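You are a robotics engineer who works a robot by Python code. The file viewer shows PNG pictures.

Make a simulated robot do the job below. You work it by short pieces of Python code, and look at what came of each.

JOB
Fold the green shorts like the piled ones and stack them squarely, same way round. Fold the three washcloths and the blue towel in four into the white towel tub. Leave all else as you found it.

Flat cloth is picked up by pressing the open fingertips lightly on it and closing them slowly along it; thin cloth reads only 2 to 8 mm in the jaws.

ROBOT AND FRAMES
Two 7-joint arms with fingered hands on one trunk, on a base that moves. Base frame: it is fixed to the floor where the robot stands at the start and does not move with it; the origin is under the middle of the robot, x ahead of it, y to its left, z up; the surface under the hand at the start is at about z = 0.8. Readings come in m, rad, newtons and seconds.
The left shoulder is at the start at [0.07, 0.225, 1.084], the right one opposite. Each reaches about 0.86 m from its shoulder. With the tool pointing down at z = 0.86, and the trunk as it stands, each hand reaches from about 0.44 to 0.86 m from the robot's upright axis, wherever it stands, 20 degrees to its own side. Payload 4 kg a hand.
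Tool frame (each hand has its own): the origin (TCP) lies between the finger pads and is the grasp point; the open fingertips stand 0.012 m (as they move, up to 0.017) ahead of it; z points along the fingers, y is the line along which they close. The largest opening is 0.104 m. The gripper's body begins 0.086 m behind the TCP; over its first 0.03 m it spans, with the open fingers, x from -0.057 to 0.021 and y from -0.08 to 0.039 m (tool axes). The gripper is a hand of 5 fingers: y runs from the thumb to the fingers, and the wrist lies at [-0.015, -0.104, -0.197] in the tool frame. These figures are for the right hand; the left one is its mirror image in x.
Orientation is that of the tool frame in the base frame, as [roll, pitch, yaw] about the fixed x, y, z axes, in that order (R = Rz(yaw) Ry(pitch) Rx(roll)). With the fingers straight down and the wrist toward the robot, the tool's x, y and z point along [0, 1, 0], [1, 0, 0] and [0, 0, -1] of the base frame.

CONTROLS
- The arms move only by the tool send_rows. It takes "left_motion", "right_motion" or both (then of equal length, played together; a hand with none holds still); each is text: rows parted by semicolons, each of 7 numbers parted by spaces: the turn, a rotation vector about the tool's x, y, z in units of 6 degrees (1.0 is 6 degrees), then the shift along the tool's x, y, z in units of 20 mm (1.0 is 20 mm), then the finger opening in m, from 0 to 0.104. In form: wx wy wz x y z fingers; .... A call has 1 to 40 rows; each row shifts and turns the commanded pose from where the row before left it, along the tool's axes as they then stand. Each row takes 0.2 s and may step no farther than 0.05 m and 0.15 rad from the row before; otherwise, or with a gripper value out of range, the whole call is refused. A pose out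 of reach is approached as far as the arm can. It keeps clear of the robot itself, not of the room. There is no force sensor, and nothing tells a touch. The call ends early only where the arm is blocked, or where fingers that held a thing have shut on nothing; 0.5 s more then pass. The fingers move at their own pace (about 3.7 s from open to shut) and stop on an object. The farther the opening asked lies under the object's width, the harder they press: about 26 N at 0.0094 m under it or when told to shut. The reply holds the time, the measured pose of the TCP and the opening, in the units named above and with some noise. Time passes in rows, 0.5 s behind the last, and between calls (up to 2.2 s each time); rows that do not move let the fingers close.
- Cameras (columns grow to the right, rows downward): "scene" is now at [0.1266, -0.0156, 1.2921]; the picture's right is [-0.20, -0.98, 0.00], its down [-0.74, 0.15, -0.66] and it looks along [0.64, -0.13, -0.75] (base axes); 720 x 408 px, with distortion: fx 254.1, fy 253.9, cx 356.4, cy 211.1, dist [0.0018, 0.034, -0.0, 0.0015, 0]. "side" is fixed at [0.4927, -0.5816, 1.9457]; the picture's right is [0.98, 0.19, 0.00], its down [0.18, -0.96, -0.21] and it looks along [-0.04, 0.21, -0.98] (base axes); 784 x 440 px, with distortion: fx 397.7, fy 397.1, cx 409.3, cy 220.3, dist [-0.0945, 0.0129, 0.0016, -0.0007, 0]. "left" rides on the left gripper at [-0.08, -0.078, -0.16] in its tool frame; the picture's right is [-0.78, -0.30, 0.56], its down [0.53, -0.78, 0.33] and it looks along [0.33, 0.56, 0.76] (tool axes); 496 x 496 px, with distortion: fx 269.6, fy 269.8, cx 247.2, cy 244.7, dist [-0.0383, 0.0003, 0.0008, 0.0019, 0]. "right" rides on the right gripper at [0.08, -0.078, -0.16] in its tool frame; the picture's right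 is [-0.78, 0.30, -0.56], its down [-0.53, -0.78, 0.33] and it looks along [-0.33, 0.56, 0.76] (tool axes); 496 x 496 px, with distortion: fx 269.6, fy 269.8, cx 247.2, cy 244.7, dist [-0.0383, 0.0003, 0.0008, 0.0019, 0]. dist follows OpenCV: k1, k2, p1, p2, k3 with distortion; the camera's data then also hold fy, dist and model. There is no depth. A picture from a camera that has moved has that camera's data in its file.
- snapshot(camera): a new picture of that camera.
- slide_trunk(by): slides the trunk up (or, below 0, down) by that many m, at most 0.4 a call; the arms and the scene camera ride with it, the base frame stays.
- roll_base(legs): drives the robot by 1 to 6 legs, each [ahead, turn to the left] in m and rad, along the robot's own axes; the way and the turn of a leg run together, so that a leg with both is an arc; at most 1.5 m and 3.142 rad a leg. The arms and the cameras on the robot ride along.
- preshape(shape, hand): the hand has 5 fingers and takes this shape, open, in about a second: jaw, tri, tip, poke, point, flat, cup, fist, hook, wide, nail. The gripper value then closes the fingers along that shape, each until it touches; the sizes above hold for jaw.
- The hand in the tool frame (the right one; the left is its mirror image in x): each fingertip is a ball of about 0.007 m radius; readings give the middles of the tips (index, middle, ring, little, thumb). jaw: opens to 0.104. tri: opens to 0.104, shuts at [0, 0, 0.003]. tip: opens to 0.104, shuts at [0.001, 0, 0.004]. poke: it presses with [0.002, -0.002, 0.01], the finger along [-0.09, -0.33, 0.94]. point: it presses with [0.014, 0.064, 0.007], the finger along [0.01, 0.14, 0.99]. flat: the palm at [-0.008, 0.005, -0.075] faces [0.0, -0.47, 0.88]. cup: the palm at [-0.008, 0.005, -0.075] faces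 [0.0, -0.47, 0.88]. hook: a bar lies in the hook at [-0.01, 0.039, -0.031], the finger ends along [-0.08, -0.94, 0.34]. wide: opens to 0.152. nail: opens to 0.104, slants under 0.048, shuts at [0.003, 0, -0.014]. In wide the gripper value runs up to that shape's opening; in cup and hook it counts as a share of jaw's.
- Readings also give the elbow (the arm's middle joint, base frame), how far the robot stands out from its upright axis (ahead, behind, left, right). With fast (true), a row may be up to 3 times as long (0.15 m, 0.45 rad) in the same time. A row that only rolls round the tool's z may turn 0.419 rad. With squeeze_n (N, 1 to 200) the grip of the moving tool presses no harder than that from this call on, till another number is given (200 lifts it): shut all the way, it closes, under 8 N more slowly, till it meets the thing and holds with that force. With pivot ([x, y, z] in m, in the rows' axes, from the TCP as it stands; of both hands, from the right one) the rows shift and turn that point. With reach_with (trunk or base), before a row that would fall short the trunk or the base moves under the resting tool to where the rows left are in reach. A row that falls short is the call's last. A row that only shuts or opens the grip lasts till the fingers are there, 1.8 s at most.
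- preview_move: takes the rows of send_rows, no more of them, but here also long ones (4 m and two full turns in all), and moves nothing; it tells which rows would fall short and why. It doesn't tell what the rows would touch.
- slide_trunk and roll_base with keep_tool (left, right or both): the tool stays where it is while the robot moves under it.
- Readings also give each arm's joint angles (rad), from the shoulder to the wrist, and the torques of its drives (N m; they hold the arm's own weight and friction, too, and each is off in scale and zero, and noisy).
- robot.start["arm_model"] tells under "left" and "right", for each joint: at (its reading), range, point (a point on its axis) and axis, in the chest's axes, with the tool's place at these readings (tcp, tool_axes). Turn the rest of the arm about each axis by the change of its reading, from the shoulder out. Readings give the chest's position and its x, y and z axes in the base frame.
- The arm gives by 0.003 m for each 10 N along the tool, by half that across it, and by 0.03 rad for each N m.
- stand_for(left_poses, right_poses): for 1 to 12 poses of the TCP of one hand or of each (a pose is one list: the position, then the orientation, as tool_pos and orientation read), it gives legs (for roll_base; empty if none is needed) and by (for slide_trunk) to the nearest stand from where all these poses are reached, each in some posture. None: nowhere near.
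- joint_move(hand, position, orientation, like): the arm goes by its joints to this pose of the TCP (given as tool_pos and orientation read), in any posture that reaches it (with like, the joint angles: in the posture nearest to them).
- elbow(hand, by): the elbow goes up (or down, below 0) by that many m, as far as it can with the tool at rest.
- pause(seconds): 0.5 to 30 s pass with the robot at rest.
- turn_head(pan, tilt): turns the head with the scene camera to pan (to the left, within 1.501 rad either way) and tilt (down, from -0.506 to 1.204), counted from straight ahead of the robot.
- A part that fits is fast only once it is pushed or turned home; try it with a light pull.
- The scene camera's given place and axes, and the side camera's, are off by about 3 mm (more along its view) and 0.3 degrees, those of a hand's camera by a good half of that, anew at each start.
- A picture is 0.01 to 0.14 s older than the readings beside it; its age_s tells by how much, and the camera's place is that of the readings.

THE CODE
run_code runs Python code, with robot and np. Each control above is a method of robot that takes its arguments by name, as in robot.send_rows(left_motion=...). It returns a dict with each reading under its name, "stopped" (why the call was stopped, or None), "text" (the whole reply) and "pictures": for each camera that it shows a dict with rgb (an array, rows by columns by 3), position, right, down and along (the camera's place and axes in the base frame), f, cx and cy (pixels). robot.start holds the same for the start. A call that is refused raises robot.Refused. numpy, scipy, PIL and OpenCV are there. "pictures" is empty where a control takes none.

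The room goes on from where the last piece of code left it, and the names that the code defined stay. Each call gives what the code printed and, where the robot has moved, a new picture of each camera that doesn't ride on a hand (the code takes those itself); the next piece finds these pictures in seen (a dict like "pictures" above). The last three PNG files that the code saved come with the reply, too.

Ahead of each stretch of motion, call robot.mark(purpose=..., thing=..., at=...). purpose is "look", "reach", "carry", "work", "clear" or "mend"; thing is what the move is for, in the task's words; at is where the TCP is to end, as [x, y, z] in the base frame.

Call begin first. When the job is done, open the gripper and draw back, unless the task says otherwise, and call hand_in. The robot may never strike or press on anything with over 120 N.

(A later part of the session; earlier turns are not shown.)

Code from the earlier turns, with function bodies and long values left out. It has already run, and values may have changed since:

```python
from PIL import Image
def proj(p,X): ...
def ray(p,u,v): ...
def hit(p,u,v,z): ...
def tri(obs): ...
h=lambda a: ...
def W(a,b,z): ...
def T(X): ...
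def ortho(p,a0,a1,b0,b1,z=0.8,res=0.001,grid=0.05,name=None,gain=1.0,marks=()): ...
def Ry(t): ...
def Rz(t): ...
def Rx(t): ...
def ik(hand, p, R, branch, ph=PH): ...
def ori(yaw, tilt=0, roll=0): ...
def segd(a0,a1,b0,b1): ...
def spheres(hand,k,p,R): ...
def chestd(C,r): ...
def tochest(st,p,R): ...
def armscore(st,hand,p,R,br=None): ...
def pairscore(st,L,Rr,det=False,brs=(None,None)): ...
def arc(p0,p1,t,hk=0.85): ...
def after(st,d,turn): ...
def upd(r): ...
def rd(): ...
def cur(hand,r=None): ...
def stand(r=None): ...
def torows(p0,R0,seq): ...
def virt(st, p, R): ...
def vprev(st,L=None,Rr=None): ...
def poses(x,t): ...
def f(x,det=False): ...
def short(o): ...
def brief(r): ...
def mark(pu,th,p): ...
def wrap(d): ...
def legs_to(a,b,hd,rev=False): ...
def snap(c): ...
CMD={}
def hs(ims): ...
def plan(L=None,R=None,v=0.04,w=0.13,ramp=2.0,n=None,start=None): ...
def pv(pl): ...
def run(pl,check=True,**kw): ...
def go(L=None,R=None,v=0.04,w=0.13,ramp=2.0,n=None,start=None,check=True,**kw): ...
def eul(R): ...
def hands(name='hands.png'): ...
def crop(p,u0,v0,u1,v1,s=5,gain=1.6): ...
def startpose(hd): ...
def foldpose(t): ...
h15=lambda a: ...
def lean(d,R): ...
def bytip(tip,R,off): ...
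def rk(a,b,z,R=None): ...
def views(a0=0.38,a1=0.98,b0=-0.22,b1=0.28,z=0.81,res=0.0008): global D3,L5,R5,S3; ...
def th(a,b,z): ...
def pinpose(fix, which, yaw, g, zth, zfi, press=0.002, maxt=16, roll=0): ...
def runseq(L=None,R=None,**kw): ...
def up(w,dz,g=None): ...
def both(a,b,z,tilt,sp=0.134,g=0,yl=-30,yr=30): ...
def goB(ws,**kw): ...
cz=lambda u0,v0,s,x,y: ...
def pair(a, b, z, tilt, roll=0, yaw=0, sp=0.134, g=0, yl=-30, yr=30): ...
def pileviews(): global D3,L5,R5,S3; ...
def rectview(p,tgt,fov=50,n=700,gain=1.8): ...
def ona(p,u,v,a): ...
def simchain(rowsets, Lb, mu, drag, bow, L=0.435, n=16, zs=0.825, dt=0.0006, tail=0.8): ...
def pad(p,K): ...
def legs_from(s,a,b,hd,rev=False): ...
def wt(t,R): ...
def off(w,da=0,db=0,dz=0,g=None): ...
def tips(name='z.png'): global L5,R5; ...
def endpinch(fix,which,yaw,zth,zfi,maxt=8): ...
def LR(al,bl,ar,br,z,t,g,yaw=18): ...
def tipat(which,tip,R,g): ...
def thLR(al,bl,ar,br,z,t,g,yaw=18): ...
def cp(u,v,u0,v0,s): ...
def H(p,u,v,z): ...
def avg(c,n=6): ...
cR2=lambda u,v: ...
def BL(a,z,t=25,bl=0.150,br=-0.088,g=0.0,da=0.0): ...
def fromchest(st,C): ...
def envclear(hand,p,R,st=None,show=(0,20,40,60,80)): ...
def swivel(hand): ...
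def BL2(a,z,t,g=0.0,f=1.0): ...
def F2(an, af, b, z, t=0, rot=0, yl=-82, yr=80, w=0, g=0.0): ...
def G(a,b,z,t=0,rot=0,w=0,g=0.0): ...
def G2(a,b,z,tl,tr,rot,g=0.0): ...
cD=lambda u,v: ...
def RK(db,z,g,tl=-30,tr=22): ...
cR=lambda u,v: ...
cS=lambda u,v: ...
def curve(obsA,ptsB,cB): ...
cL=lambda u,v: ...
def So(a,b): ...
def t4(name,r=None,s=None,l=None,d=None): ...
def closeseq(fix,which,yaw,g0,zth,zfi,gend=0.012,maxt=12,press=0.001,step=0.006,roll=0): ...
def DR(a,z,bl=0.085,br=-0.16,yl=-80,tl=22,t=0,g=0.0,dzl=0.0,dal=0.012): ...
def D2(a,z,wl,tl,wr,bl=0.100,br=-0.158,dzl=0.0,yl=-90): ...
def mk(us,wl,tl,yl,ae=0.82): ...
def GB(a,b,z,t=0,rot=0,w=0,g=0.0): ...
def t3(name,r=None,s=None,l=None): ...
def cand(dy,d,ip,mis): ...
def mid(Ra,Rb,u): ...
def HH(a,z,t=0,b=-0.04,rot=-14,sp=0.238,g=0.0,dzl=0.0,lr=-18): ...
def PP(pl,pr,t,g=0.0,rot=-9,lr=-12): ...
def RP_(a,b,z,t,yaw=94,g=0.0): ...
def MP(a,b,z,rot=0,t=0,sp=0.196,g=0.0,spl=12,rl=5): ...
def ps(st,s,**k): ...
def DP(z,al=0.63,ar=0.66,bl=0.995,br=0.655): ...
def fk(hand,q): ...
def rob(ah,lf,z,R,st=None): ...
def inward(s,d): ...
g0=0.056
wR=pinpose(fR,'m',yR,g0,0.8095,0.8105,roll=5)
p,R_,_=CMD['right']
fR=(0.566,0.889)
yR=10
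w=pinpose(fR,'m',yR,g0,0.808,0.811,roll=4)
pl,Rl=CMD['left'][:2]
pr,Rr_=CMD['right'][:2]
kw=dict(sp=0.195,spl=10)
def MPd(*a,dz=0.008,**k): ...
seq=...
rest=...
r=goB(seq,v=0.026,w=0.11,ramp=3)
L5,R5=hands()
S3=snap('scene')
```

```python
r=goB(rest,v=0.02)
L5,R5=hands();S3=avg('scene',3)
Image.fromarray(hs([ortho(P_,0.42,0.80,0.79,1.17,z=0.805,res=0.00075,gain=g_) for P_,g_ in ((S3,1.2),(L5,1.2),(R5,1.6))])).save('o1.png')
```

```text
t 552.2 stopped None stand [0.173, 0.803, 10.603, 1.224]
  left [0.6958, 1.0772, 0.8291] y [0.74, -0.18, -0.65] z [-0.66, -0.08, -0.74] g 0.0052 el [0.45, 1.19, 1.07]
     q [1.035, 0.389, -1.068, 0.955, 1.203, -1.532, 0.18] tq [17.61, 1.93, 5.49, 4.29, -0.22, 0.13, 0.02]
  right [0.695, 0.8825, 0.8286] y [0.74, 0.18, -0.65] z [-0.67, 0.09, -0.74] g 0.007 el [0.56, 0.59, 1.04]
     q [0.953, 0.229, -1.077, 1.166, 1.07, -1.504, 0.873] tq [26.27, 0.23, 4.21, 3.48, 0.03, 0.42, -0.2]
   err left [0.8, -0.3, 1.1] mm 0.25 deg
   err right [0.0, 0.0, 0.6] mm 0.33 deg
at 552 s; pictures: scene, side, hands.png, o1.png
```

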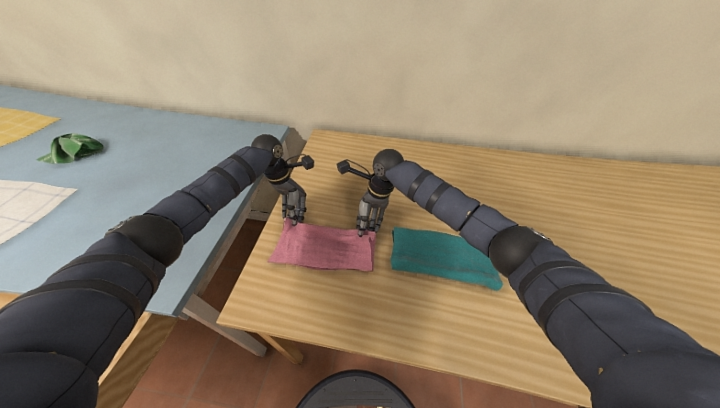

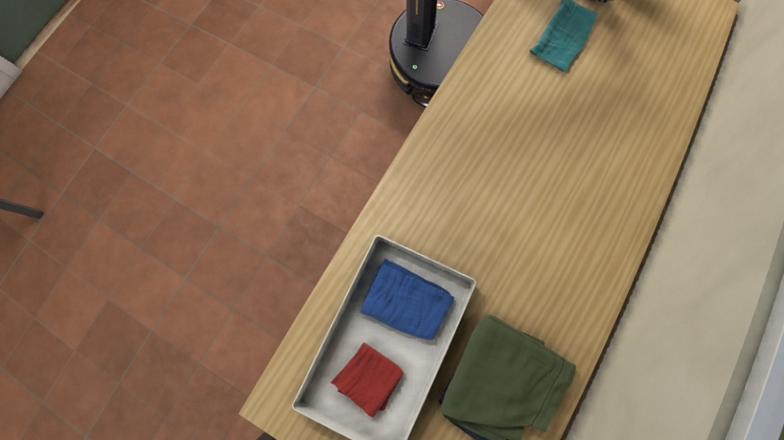

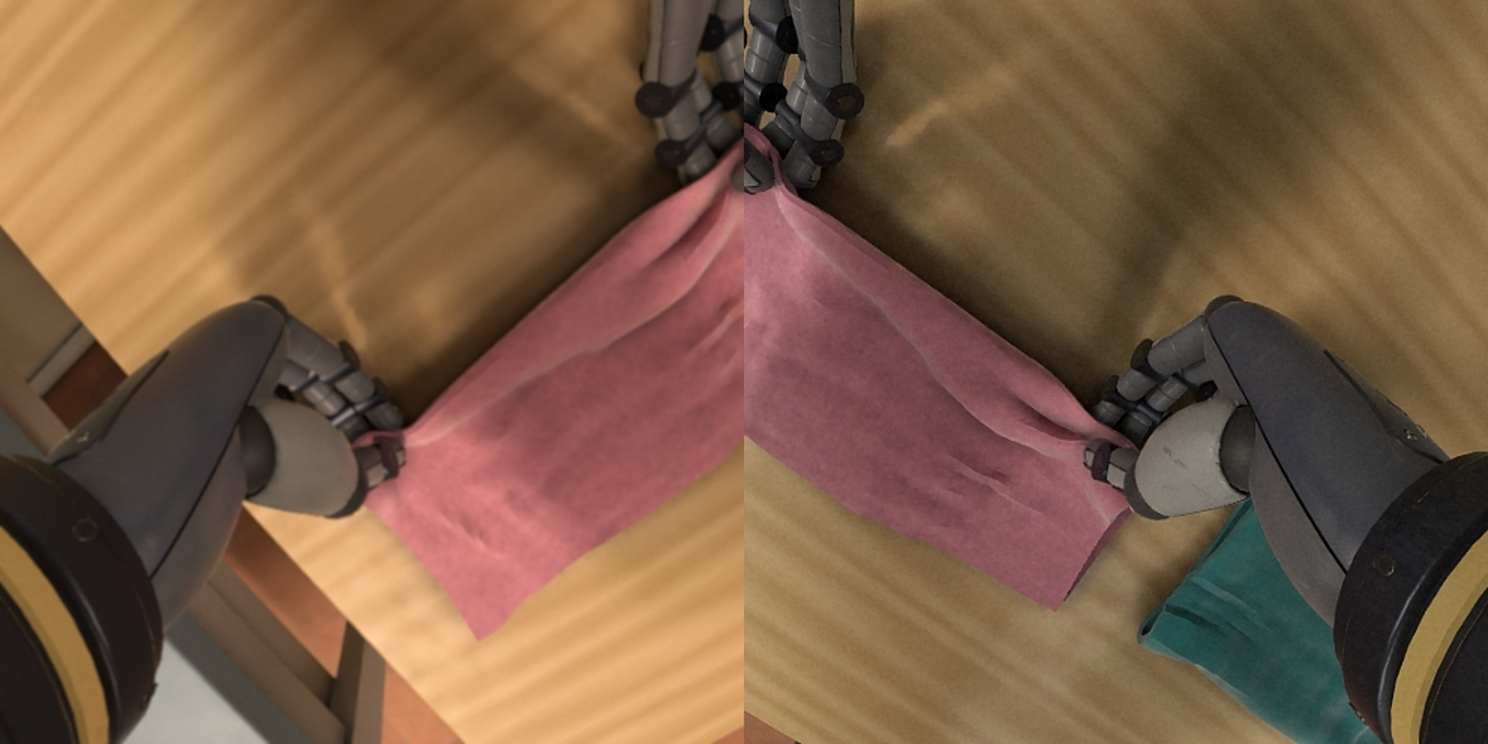

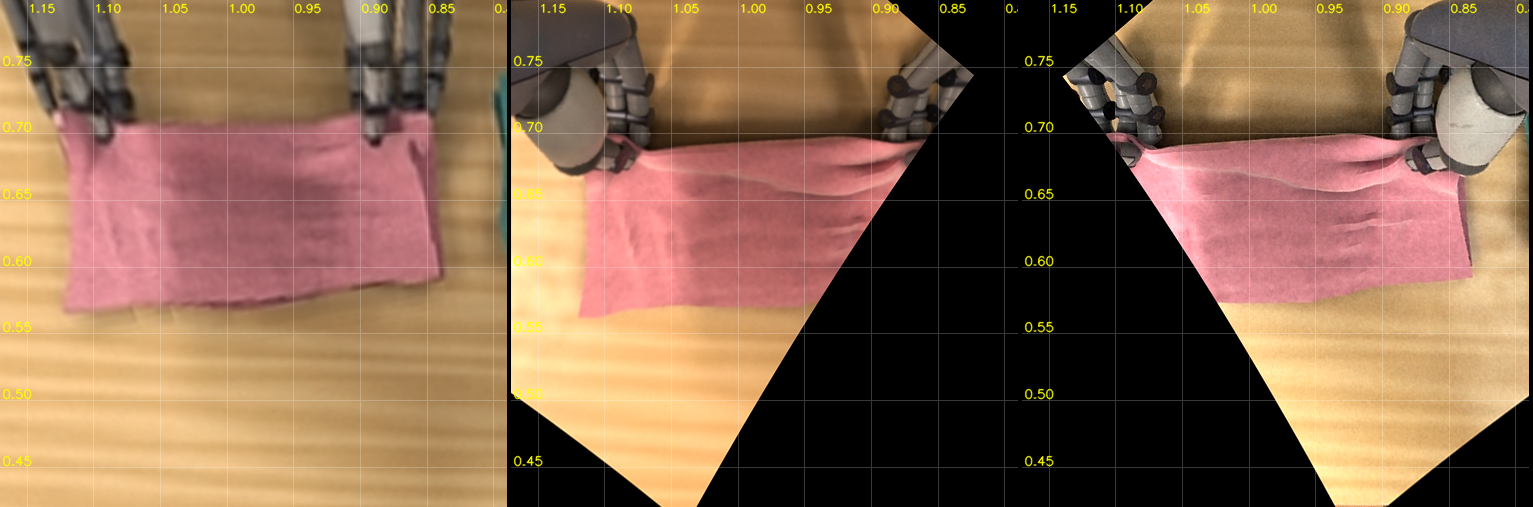

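```python
pl,Rl=CMD['left'][:2];pr,Rr_=CMD['right'][:2];g=0.038
mark('clear','pink washcloth',pr+[0.03,0,0.05])
r=runseq(L=[(pl+[0,0,0.0012*k],Rl,g) for k in (1,2,3,3)],R=[(pr+[0,0,0.0012*k],Rr_,g) for k in (1,2,3,3)])
seq=[[(pl+[0.03,0.002,0.02],Rl,g),(pr+[0.03,-0.002,0.02],Rr_,g)],
     [(pl+[0.035,0.0,0.062],wt(-30,ori(-20,0,-4)),0.056),(pr+[0.035,-0.02,0.062],wt(-30,ori(20,0,4)),0.056)],
     [((0.68,1.03,0.90),wt(-10,ori(-55,0,0)),0.056),((0.695,0.75,0.90),wt(-10,ori(55,0,0)),0.056)],
     [((0.636,0.985,0.875),ori(-86),0.056),((0.668,0.652,0.875),ori(88),0.056)]]
mark('reach','teal and pink washcloths',seq[-1][1][0])
r=goB(seq,v=0.034)
L5,R5=hands();S3=avg('scene',3);D3=avg('side',3)
Image.fromarray(hs([ortho(S3,0.5,0.80,0.80,1.16,z=0.806,res=0.0005,gain=1.2),ortho(L5,0.5,0.80,0.80,1.16,z=0.806,res=0.0005,gain=1.2)])).save('o1.png')
Image.fromarray(hs([ortho(S3,0.53,0.83,0.47,0.83,z=0.806,res=0.0005,gain=1.3),ortho(R5,0.53,0.83,0.47,0.83,z=0.806,res=0.0005,gain=1.7)])).save('o2.png')
```

```text
t 553.3 stopped None stand [0.173, 0.803, 10.603, 1.224]
  left [0.696, 1.0775, 0.8321] y [0.74, -0.18, -0.65] z [-0.66, -0.08, -0.74] g 0.0382 el [0.45, 1.19, 1.07]
     q [1.038, 0.393, -1.066, 0.962, 1.204, -1.539, 0.183] tq [17.25, 1.27, 5.15, 3.34, -0.15, 0.07, -0.01]
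  right [0.695, 0.8828, 0.8318] y [0.74, 0.18, -0.65] z [-0.67, 0.09, -0.74] g 0.038 el [0.56, 0.59, 1.04]
     q [0.956, 0.23, -1.075, 1.173, 1.072, -1.511, 0.878] tq [26.67, -0.01, 3.73, 4.24, 0.22, 0.37, -0.15]
   err left [1.0, 0.0, 0.5] mm 0.25 deg
   err right [0.0, 0.3, 0.2] mm 0.33 deg
t 556.9 stopped None stand [0.173, 0.803, 10.603, 1.224]
  left [0.6359, 0.985, 0.876] y [0.07, -1.0, -0.0] z [0.0, 0.0, -1.0] g 0.0544 el [0.38, 1.25, 1.04]
     q [0.827, 0.611, -0.958, 1.616, 1.499, -1.306, -0.948] tq [14.37, 1.06, 6.53, 3.44, 0.37, 0.43, 0.08]
  right [0.668, 0.6524, 0.8758] y [0.03, 1.0, 0.0] z [0.0, 0.0, -1.0] g 0.054 el [0.45, 0.34, 1.09]
     q [0.641, 1.058, -0.852, 1.81, 1.63, -1.082, -0.885] tq [17.82, 7.84, 5.04, 2.43, 0.37, 0.65, -0.05]
   err left [-0.1, -0.0, 1.0] mm 0.21 deg
   err right [0.0, 0.4, 0.8] mm 0.3 deg
at 557 s; pictures: scene, side, hands.png, o1.png, o2.png
```

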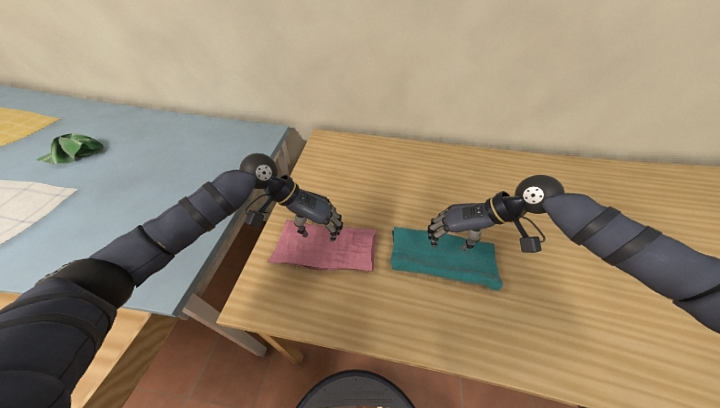

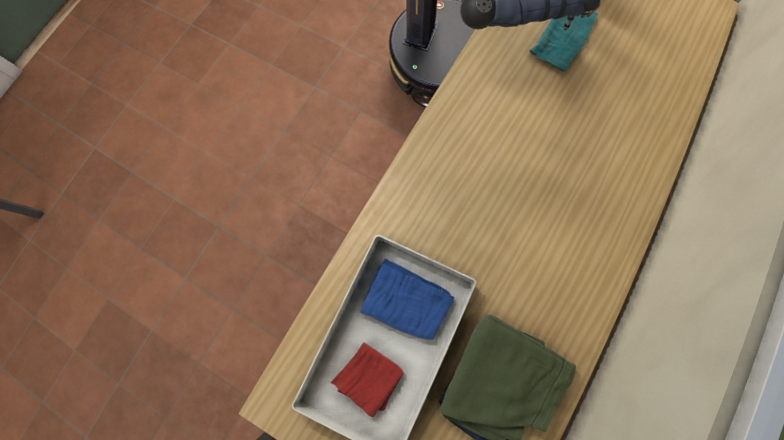

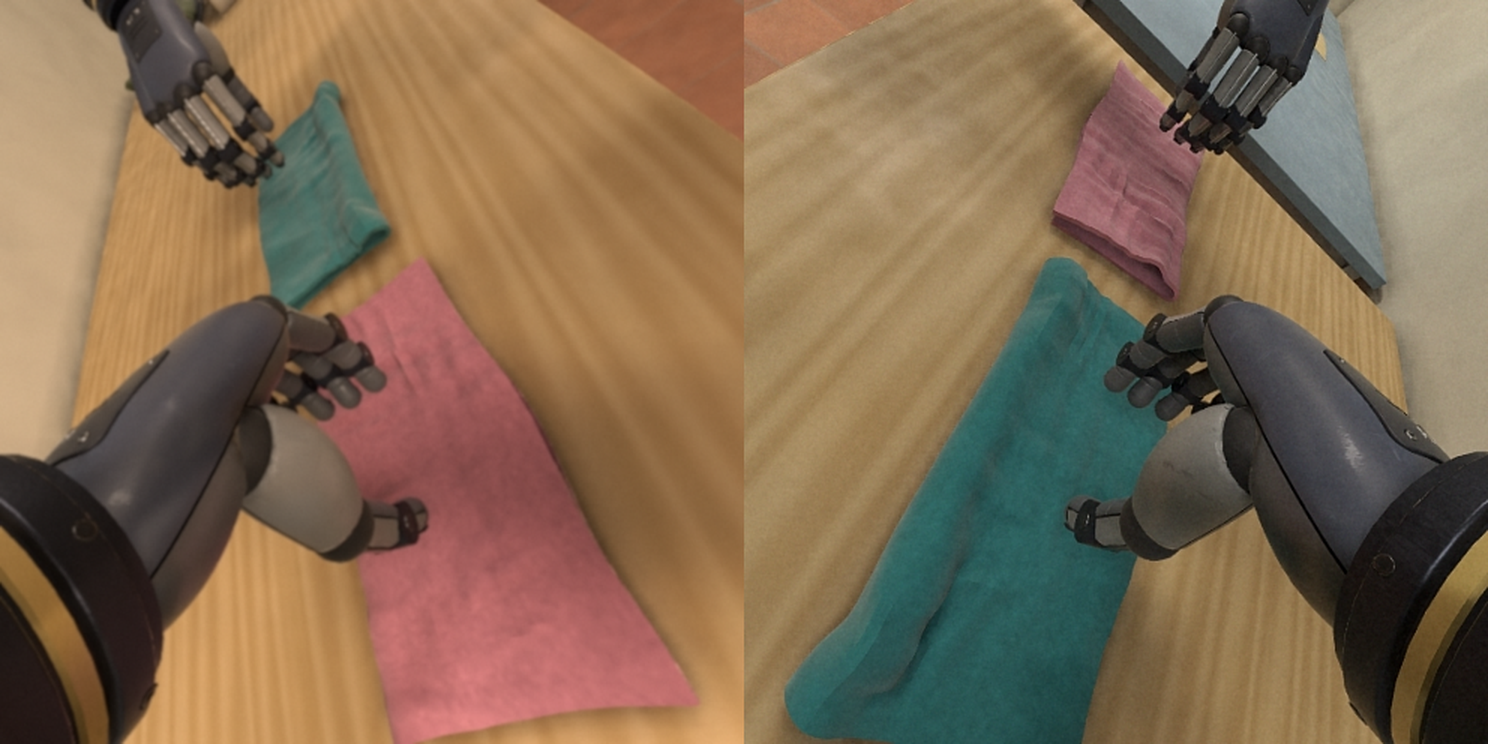

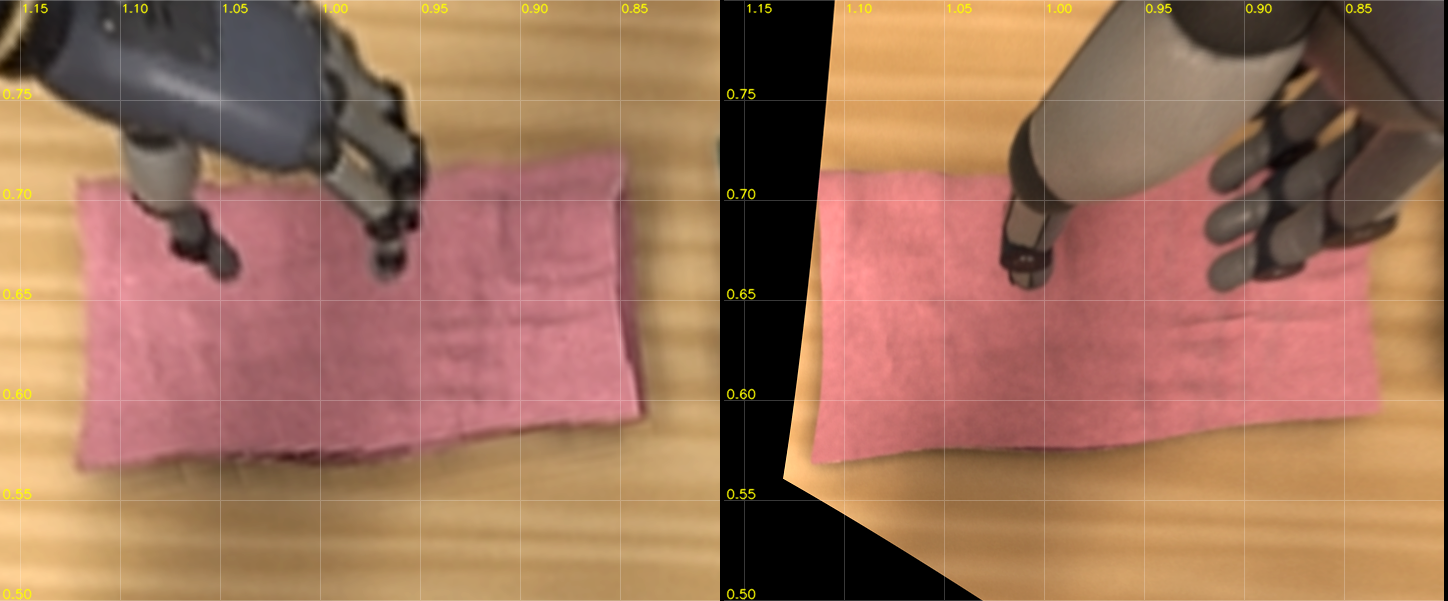

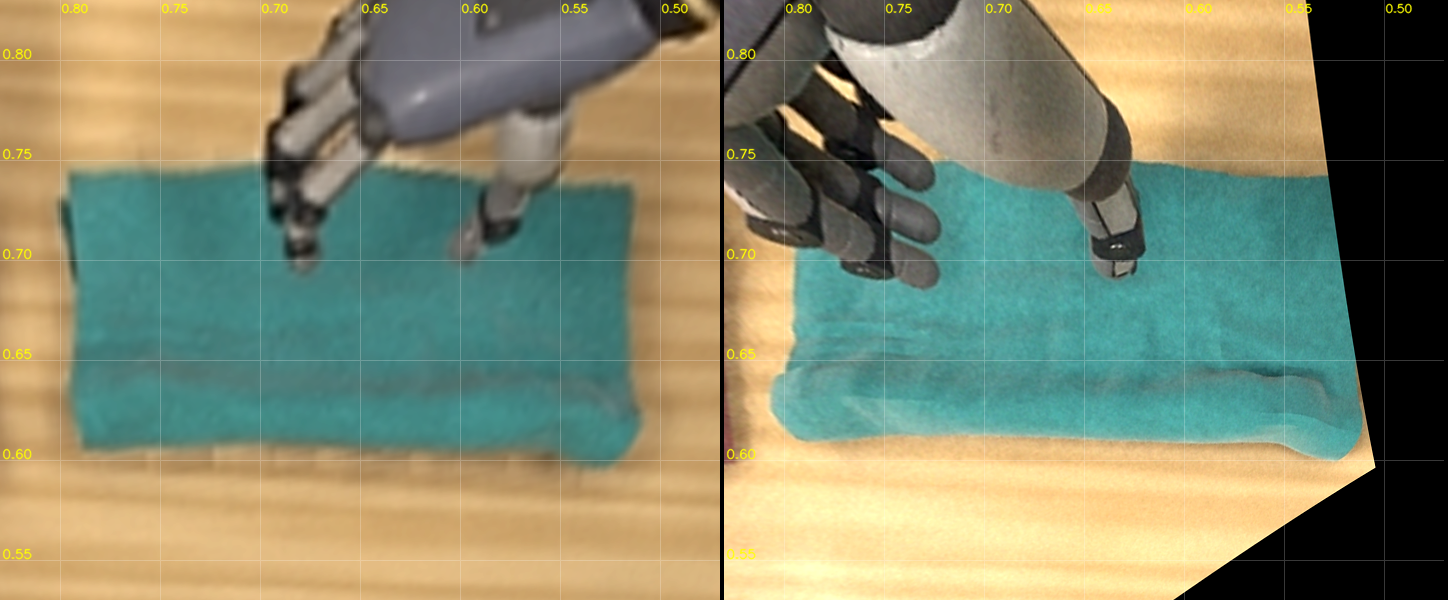

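```python
fL=(0.643,0.979);fR=(0.673,0.650);yL=-86.5;yR=88.7;g0=0.056
wL=pinpose(fL,'m',yL,g0,0.8117,0.8125);wR=pinpose(fR,'m',yR,g0,0.8117,0.8125)
r=go(L=[up(wL,0.018),wL],R=[up(wR,0.018),wR],v=0.022)
tips()
```

```text
t 558.2 stopped None stand [0.171, 0.803, 10.603, 1.225]
  left [0.6436, 0.978, 0.8174] y [0.06, -1.0, 0.03] z [0.01, -0.03, -1.0] g 0.0548 el [0.38, 1.23, 1.02]
     q [0.77, 0.553, -0.998, 1.464, 1.494, -1.211, -1.094] tq [12.69, 1.69, 5.17, 4.33, -0.02, 0.32, 0.12]
  right [0.6731, 0.6503, 0.8167] y [0.02, 1.0, 0.02] z [0.01, 0.02, -1.0] g 0.0544 el [0.44, 0.35, 1.07]
     q [0.562, 0.986, -0.873, 1.67, 1.628, -1.007, -1.038] tq [13.96, 8.39, 3.73, 2.7, 0.18, 0.53, -0.1]
   err left [0.6, -0.8, 3.8] mm 0.36 deg
   err right [0.0, 0.1, 3.1] mm 0.29 deg
at 558 s; pictures: scene, side, z.png
```

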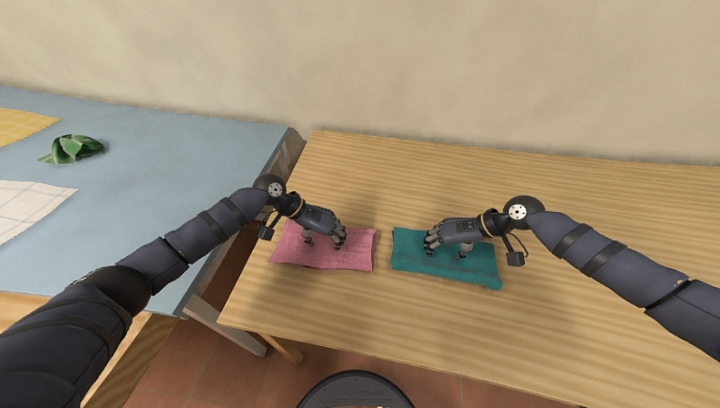

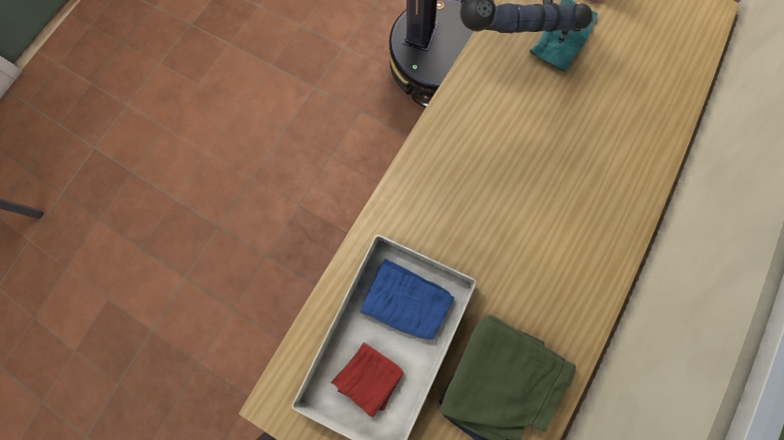

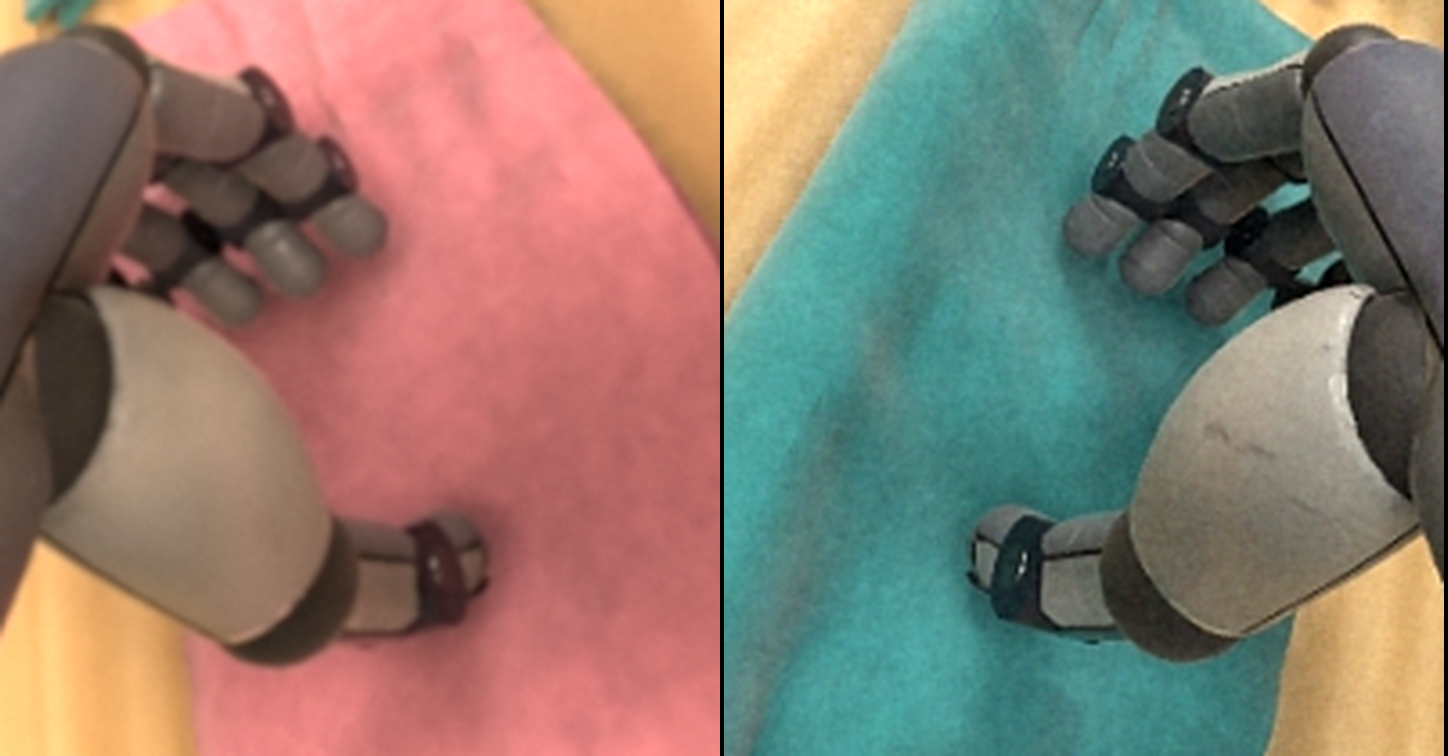

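```python
mark('work','teal and pink washcloths',wR[0])
r=runseq(L=closeseq(fL,'m',yL,g0,0.8125,0.8132,gend=0.010,step=0.006),R=closeseq(fR,'m',yR,g0,0.812,0.8127,gend=0.010,step=0.006))
print([l for l in r['text'].split('\n') if 'tip' in l][:2])
L5,R5=hands();S3=avg('scene',3)
Image.fromarray(ortho(S3,0.5,0.82,0.47,1.16,z=0.806,res=0.0005,gain=1.25)).save('o1.png')
```

```text
t 560.5 stopped None stand [0.173, 0.803, 10.603, 1.225]
  left [0.6433, 0.9788, 0.8183] y [0.06, -1.0, 0.06] z [0.01, -0.06, -1.0] g 0.016 el [0.37, 1.23, 1.02]
     q [0.756, 0.56, -0.977, 1.459, 1.532, -1.208, -1.127] tq [13.76, 1.91, 6.8, 4.38, 0.19, 0.39, 0.16]
  right [0.6731, 0.6499, 0.8179] y [0.02, 1.0, 0.07] z [-0.0, 0.07, -1.0] g 0.0164 el [0.44, 0.35, 1.07]
     q [0.539, 0.995, -0.848, 1.658, 1.688, -0.997, -1.089] tq [17.29, 9.23, 4.78, 2.99, 0.35, 0.6, -0.12]
   err left [0.3, -0.2, 0.9] mm 0.35 deg
   err right [0.1, -0.1, 1.0] mm 0.24 deg
['left_fingertips: [[-0.006, 0.0139, 0.0035], [0.0112, 0.0134, 0.0036], [0.0272, 0.0108, 0.0008], [0.0426, 0.0128, -0.0115], [-0.0011, -0.0051, 0.0005]]', 'right_fingertips: [[0.0059, 0.0151, 0.0038], [-0.0108, 0.0157, 0.0041], [-0.0269, 0.0119, 0.0015], [-0.0437, 0.0139, -0.012], [0.0006, -0.0046, 0.0001]]']
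at 560 s; pictures: scene, side, hands.png, o1.png
```

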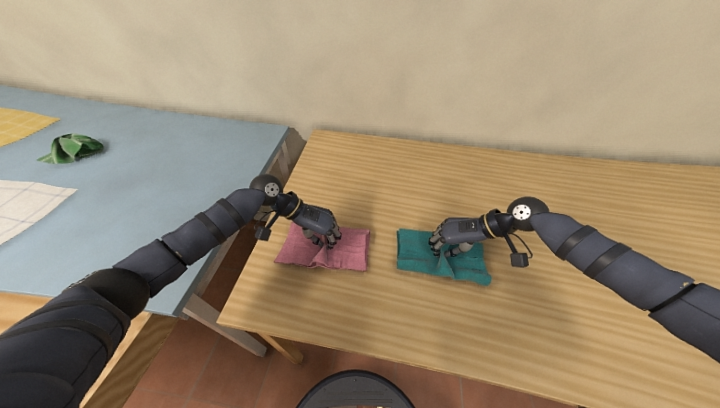

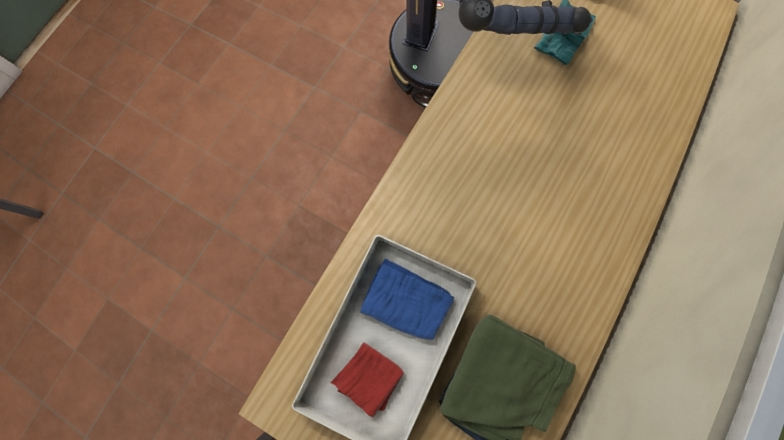

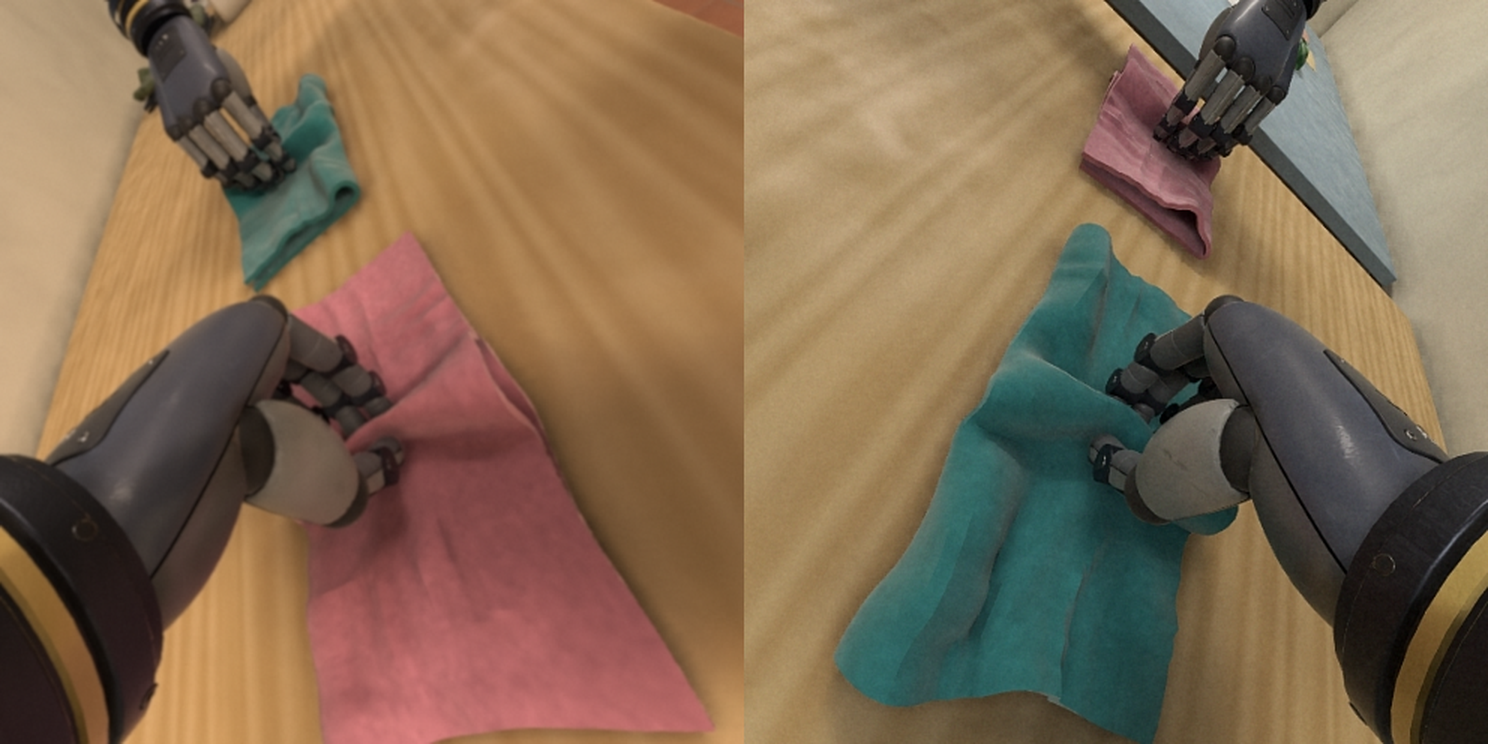

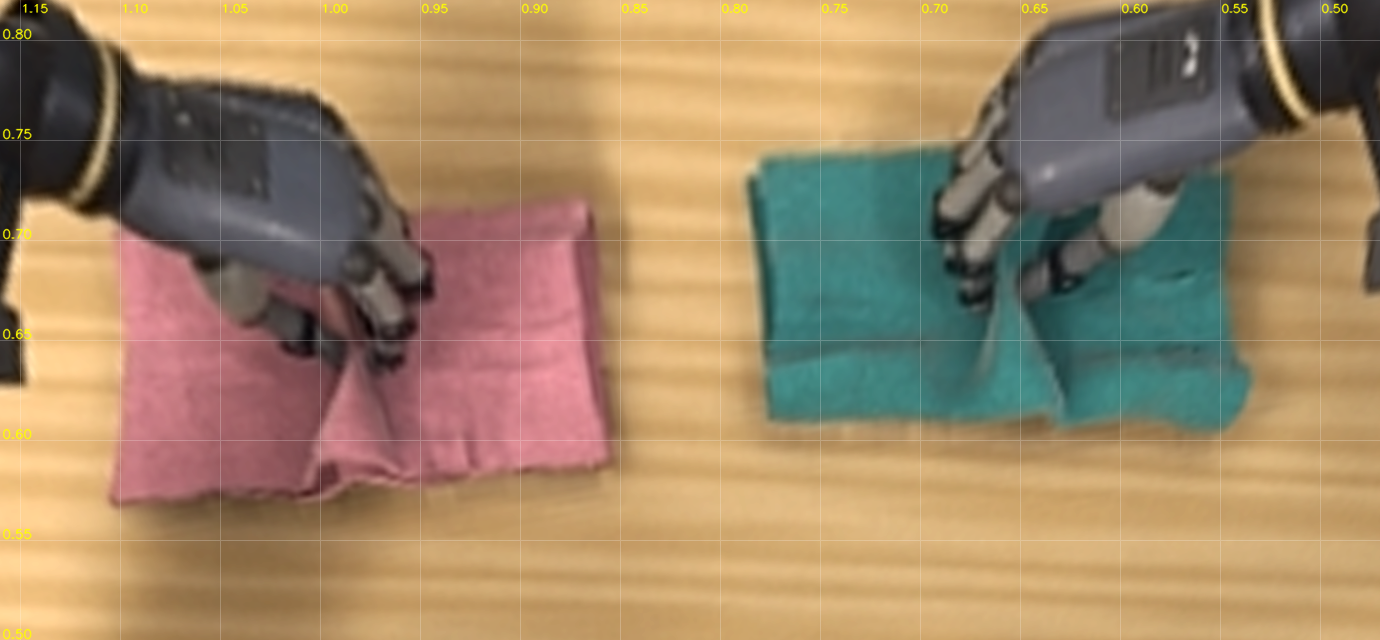

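```python
pl,Rl=CMD['left'][:2];pr,Rr_=CMD['right'][:2]
tl=rob(0.485,0.15,1.06,ori(-88));tr=rob(0.47,-0.21,1.06,ori(84))
seq=[[(pl+[0,0,0.006],Rl,0.0),(pr+[0,0,0.006],Rr_,0.0)],[(pl+[0,0,0.09],ori(yL),0.0),(pr+[0,0,0.09],ori(yR),0.0)],[(*tl,0.0),(*tr,0.0)]]
r=goB(seq,v=0.028,ramp=3.5)
print([l for l in r['text'].split('\n') if 'tip' in l][:2])
L5,R5=hands();S3=snap('scene');Image.fromarray(crop(S3,180,150,560,380,3.6,1.3)).save('s.png')
def LP_(a,b,z,t,yaw=-85,g=0.0): return ((a,b,z),ori(yaw,t),g)
LS=[LP_(0.645,-0.32,1.0,-35),LP_(0.645,-0.32,0.945,-48),LP_(0.65,-0.40,0.91,-46),LP_(0.655,-0.45,0.85,-42)]
RS=[RP_(0.655,-0.68,1.0,-35,90),RP_(0.655,-0.68,0.945,-48,90),RP_(0.652,-0.6,0.91,-46,90),RP_(0.65,-0.555,0.85,-42,90)]
for st in ((0.17,-0.5,0,1.224),(0.17,-0.42,-5,1.224),(0.17,-0.35,-12,1.224),(0.17,-0.28,-20,1.224),(0.17,-0.2,-30,1.224),(0.17,-0.45,-10,1.224)):
    f=lambda h,w:(lambda x:None if x is None else round(float(x[0].max()),3))(armscore(st,h,np.array(w[0]),w[1]))
    print(st,[f('left',w) for w in LS],[f('right',w) for w in RS])
```

```text
t 563.6 stopped None stand [0.173, 0.803, 10.603, 1.224]
  left [0.6224, 1.0392, 1.0611] y [0.22, -0.98, 0.0] z [0.0, -0.0, -1.0] g 0.01 el [0.38, 1.3, 1.12]
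     q [1.086, 0.78, -0.792, 1.805, 1.709, -1.525, -0.618] tq [13.55, 3.3, 7.75, 2.62, 0.17, 0.75, 0.11]
  right [0.6738, 0.6832, 1.0605] y [-0.08, 1.0, -0.0] z [-0.0, -0.0, -1.0] g 0.0116 el [0.51, 0.37, 1.14]
     q [1.042, 0.97, -0.761, 1.859, 1.791, -1.489, -0.663] tq [19.43, 5.13, 5.73, 0.85, 0.45, 0.89, -0.12]
   err left [0.6, -0.1, 1.1] mm 0.22 deg
   err right [0.5, 0.5, 0.5] mm 0.33 deg
['left_fingertips: [[-0.0064, 0.0133, 0.0037], [0.0119, 0.0132, 0.0044], [0.0283, 0.0074, 0.0], [0.0422, 0.0084, -0.0118], [0.0002, -0.0056, 0.0006]]', 'right_fingertips: [[0.0059, 0.0151, 0.0038], [-0.0119, 0.0141, 0.0034], [-0.0265, 0.0084, 0.0001], [-0.0426, 0.0104, -0.012], [0.0017, -0.0058, 0.0013]]']
(0.17, -0.5, 0, 1.224) [0.112, 0.097, 0.074, 0.058] [0.111, 0.096, 0.074, 0.06]
(0.17, -0.42, -5, 1.224) [0.104, 0.086, 0.062, 0.045] [0.116, 0.101, 0.084, 0.071]
(0.17, -0.35, -12, 1.224) [0.102, 0.083, 0.058, 0.041] [0.111, 0.1, 0.083, 0.071]
(0.17, -0.28, -20, 1.224) [0.101, 0.083, 0.057, 0.039] [0.098, 0.09, 0.076, 0.065]
(0.17, -0.2, -30, 1.224) [0.103, 0.085, 0.058, 0.038] [0.07, 0.066, 0.058, 0.048]
(0.17, -0.45, -10, 1.224) [0.117, 0.107, 0.086, 0.07] [0.097, 0.083, 0.061, 0.048]
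at 564 s; pictures: scene, side, hands.png, s.png
```

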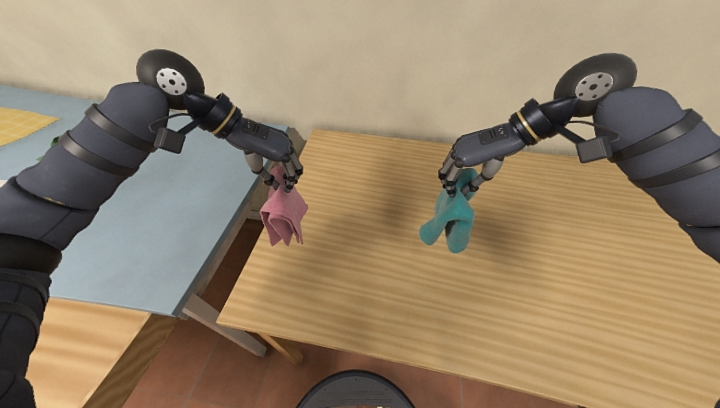

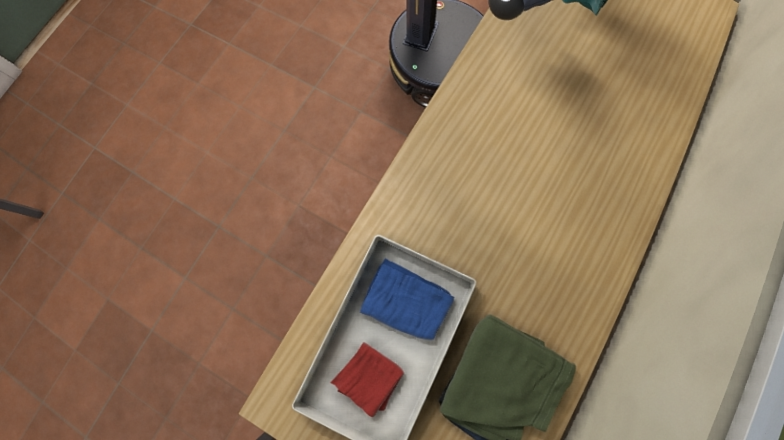

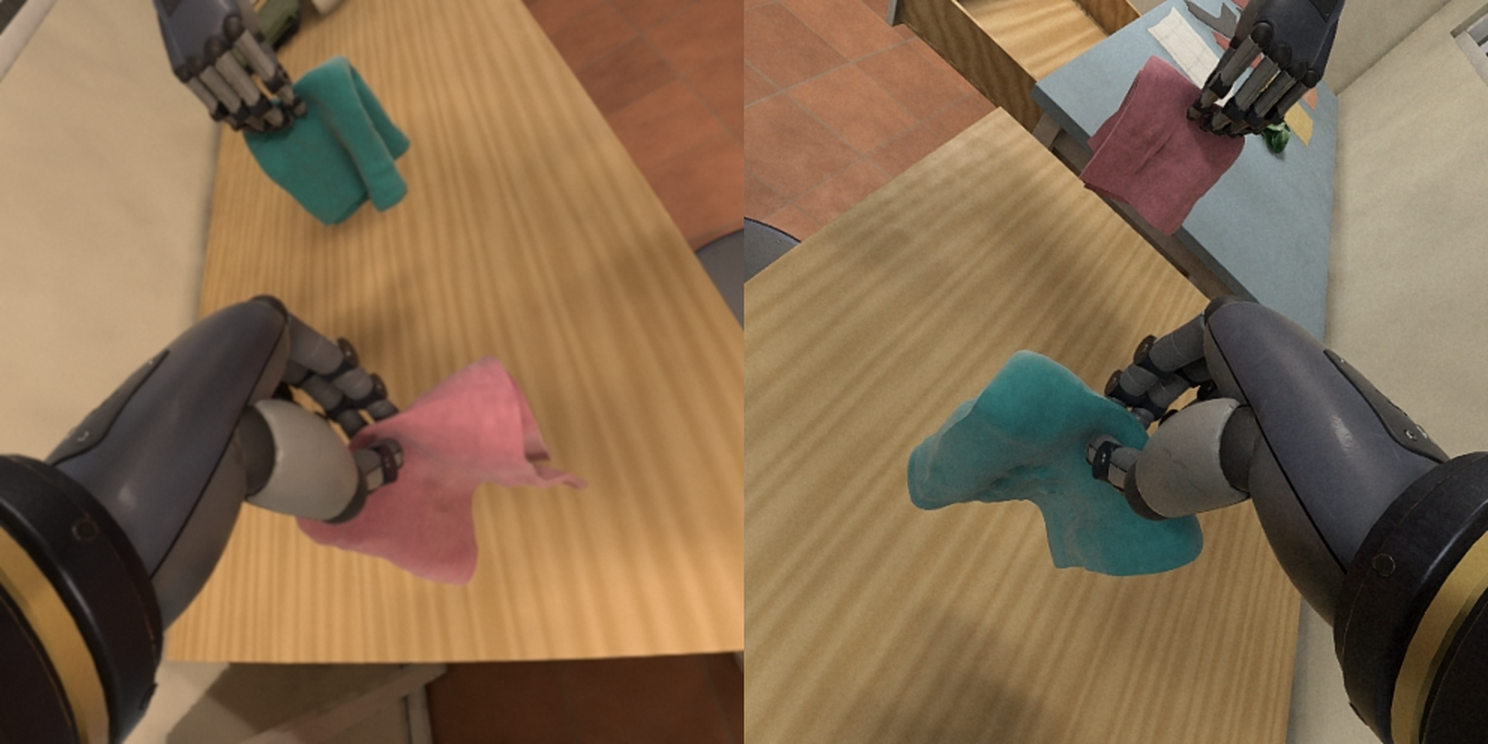

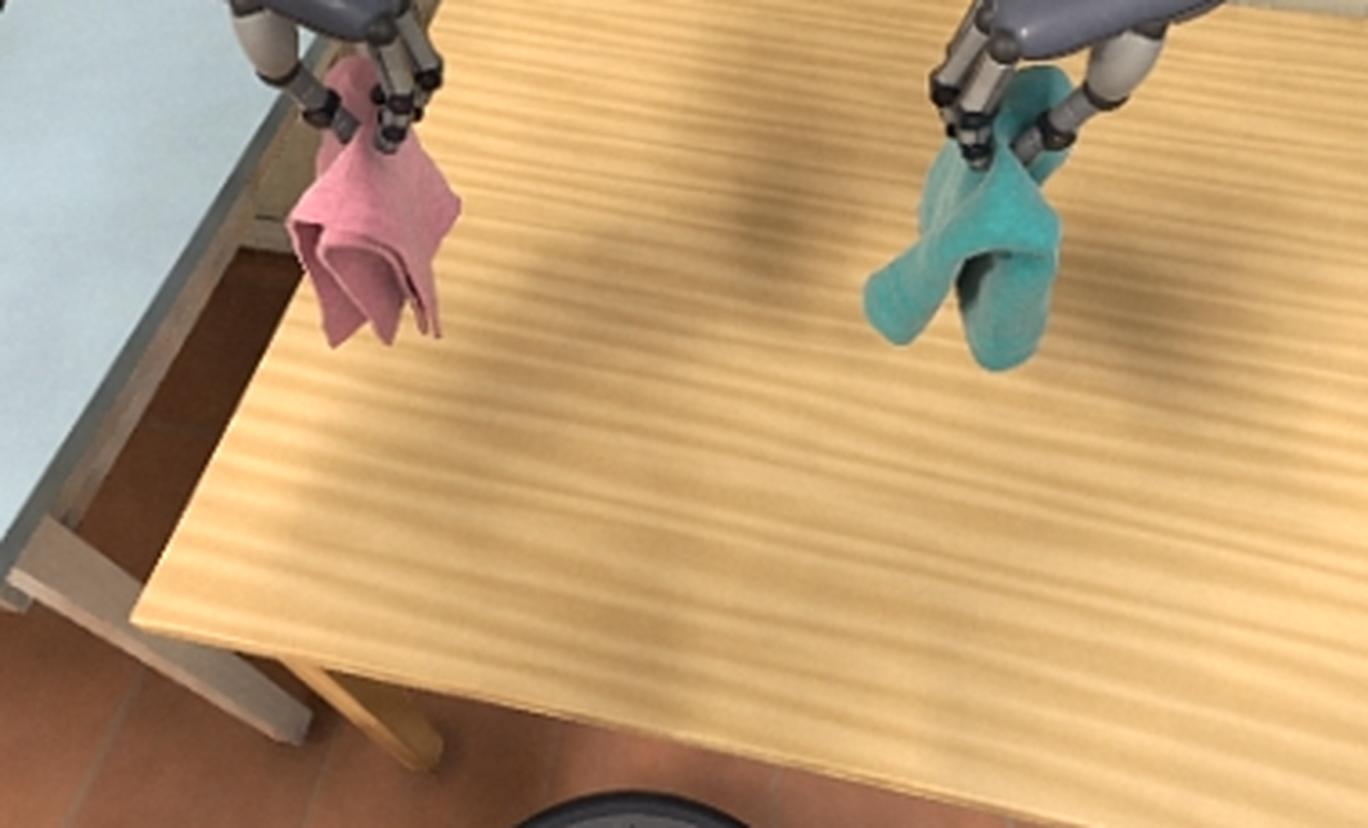

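```python
mark('carry','teal and pink washcloths',(0.655,-0.68,1.06))
s=stand()
r=robot.roll_base(legs=[[0,float(np.radians(-90-s[2]))]]);upd(r);CMD.clear();print(r['stopped'],np.round(stand(),3))
s=stand();tgt=np.array([0.175,-0.45])
dv=tgt-np.array(s[:2]);dr=np.degrees(np.arctan2(dv[1],dv[0]));turn=2*wrap(dr-s[2]);L=np.linalg.norm(dv);print(turn,L)
r=robot.roll_base(legs=[[float(L),float(np.radians(turn))],[0,float(np.radians(-4-(s[2]+turn)))]]);upd(r);CMD.clear();brief(r)
L5,R5=hands();S3=snap('scene');Image.fromarray(crop(S3,180,130,560,380,3.6,1.2)).save('s.png')
```

```text
None [  0.173   0.802 -87.139   1.224]
-5.499777059300982 1.2524660372830123
t 579.5 stopped None stand [0.178, -0.477, -5.135, 1.224]
  left [0.6743, -0.3716, 1.0603] y [-0.06, -1.0, 0.0] z [-0.0, -0.0, -1.0] g 0.0086 el [0.51, -0.06, 1.12]
     q [1.086, 0.777, -0.792, 1.803, 1.71, -1.527, -0.625] tq [13.87, 3.11, 7.0, 2.37, 0.07, 0.7, 0.07]
  right [0.6281, -0.7269, 1.0611] y [0.2, 0.98, -0.0] z [-0.0, -0.0, -1.0] g 0.0078 el [0.38, -0.99, 1.14]
     q [1.044, 0.967, -0.761, 1.859, 1.791, -1.491, -0.66] tq [21.36, 5.48, 5.24, 0.67, 0.47, 0.82, -0.1]
at 580 s; pictures: scene, side, hands.png, s.png
```

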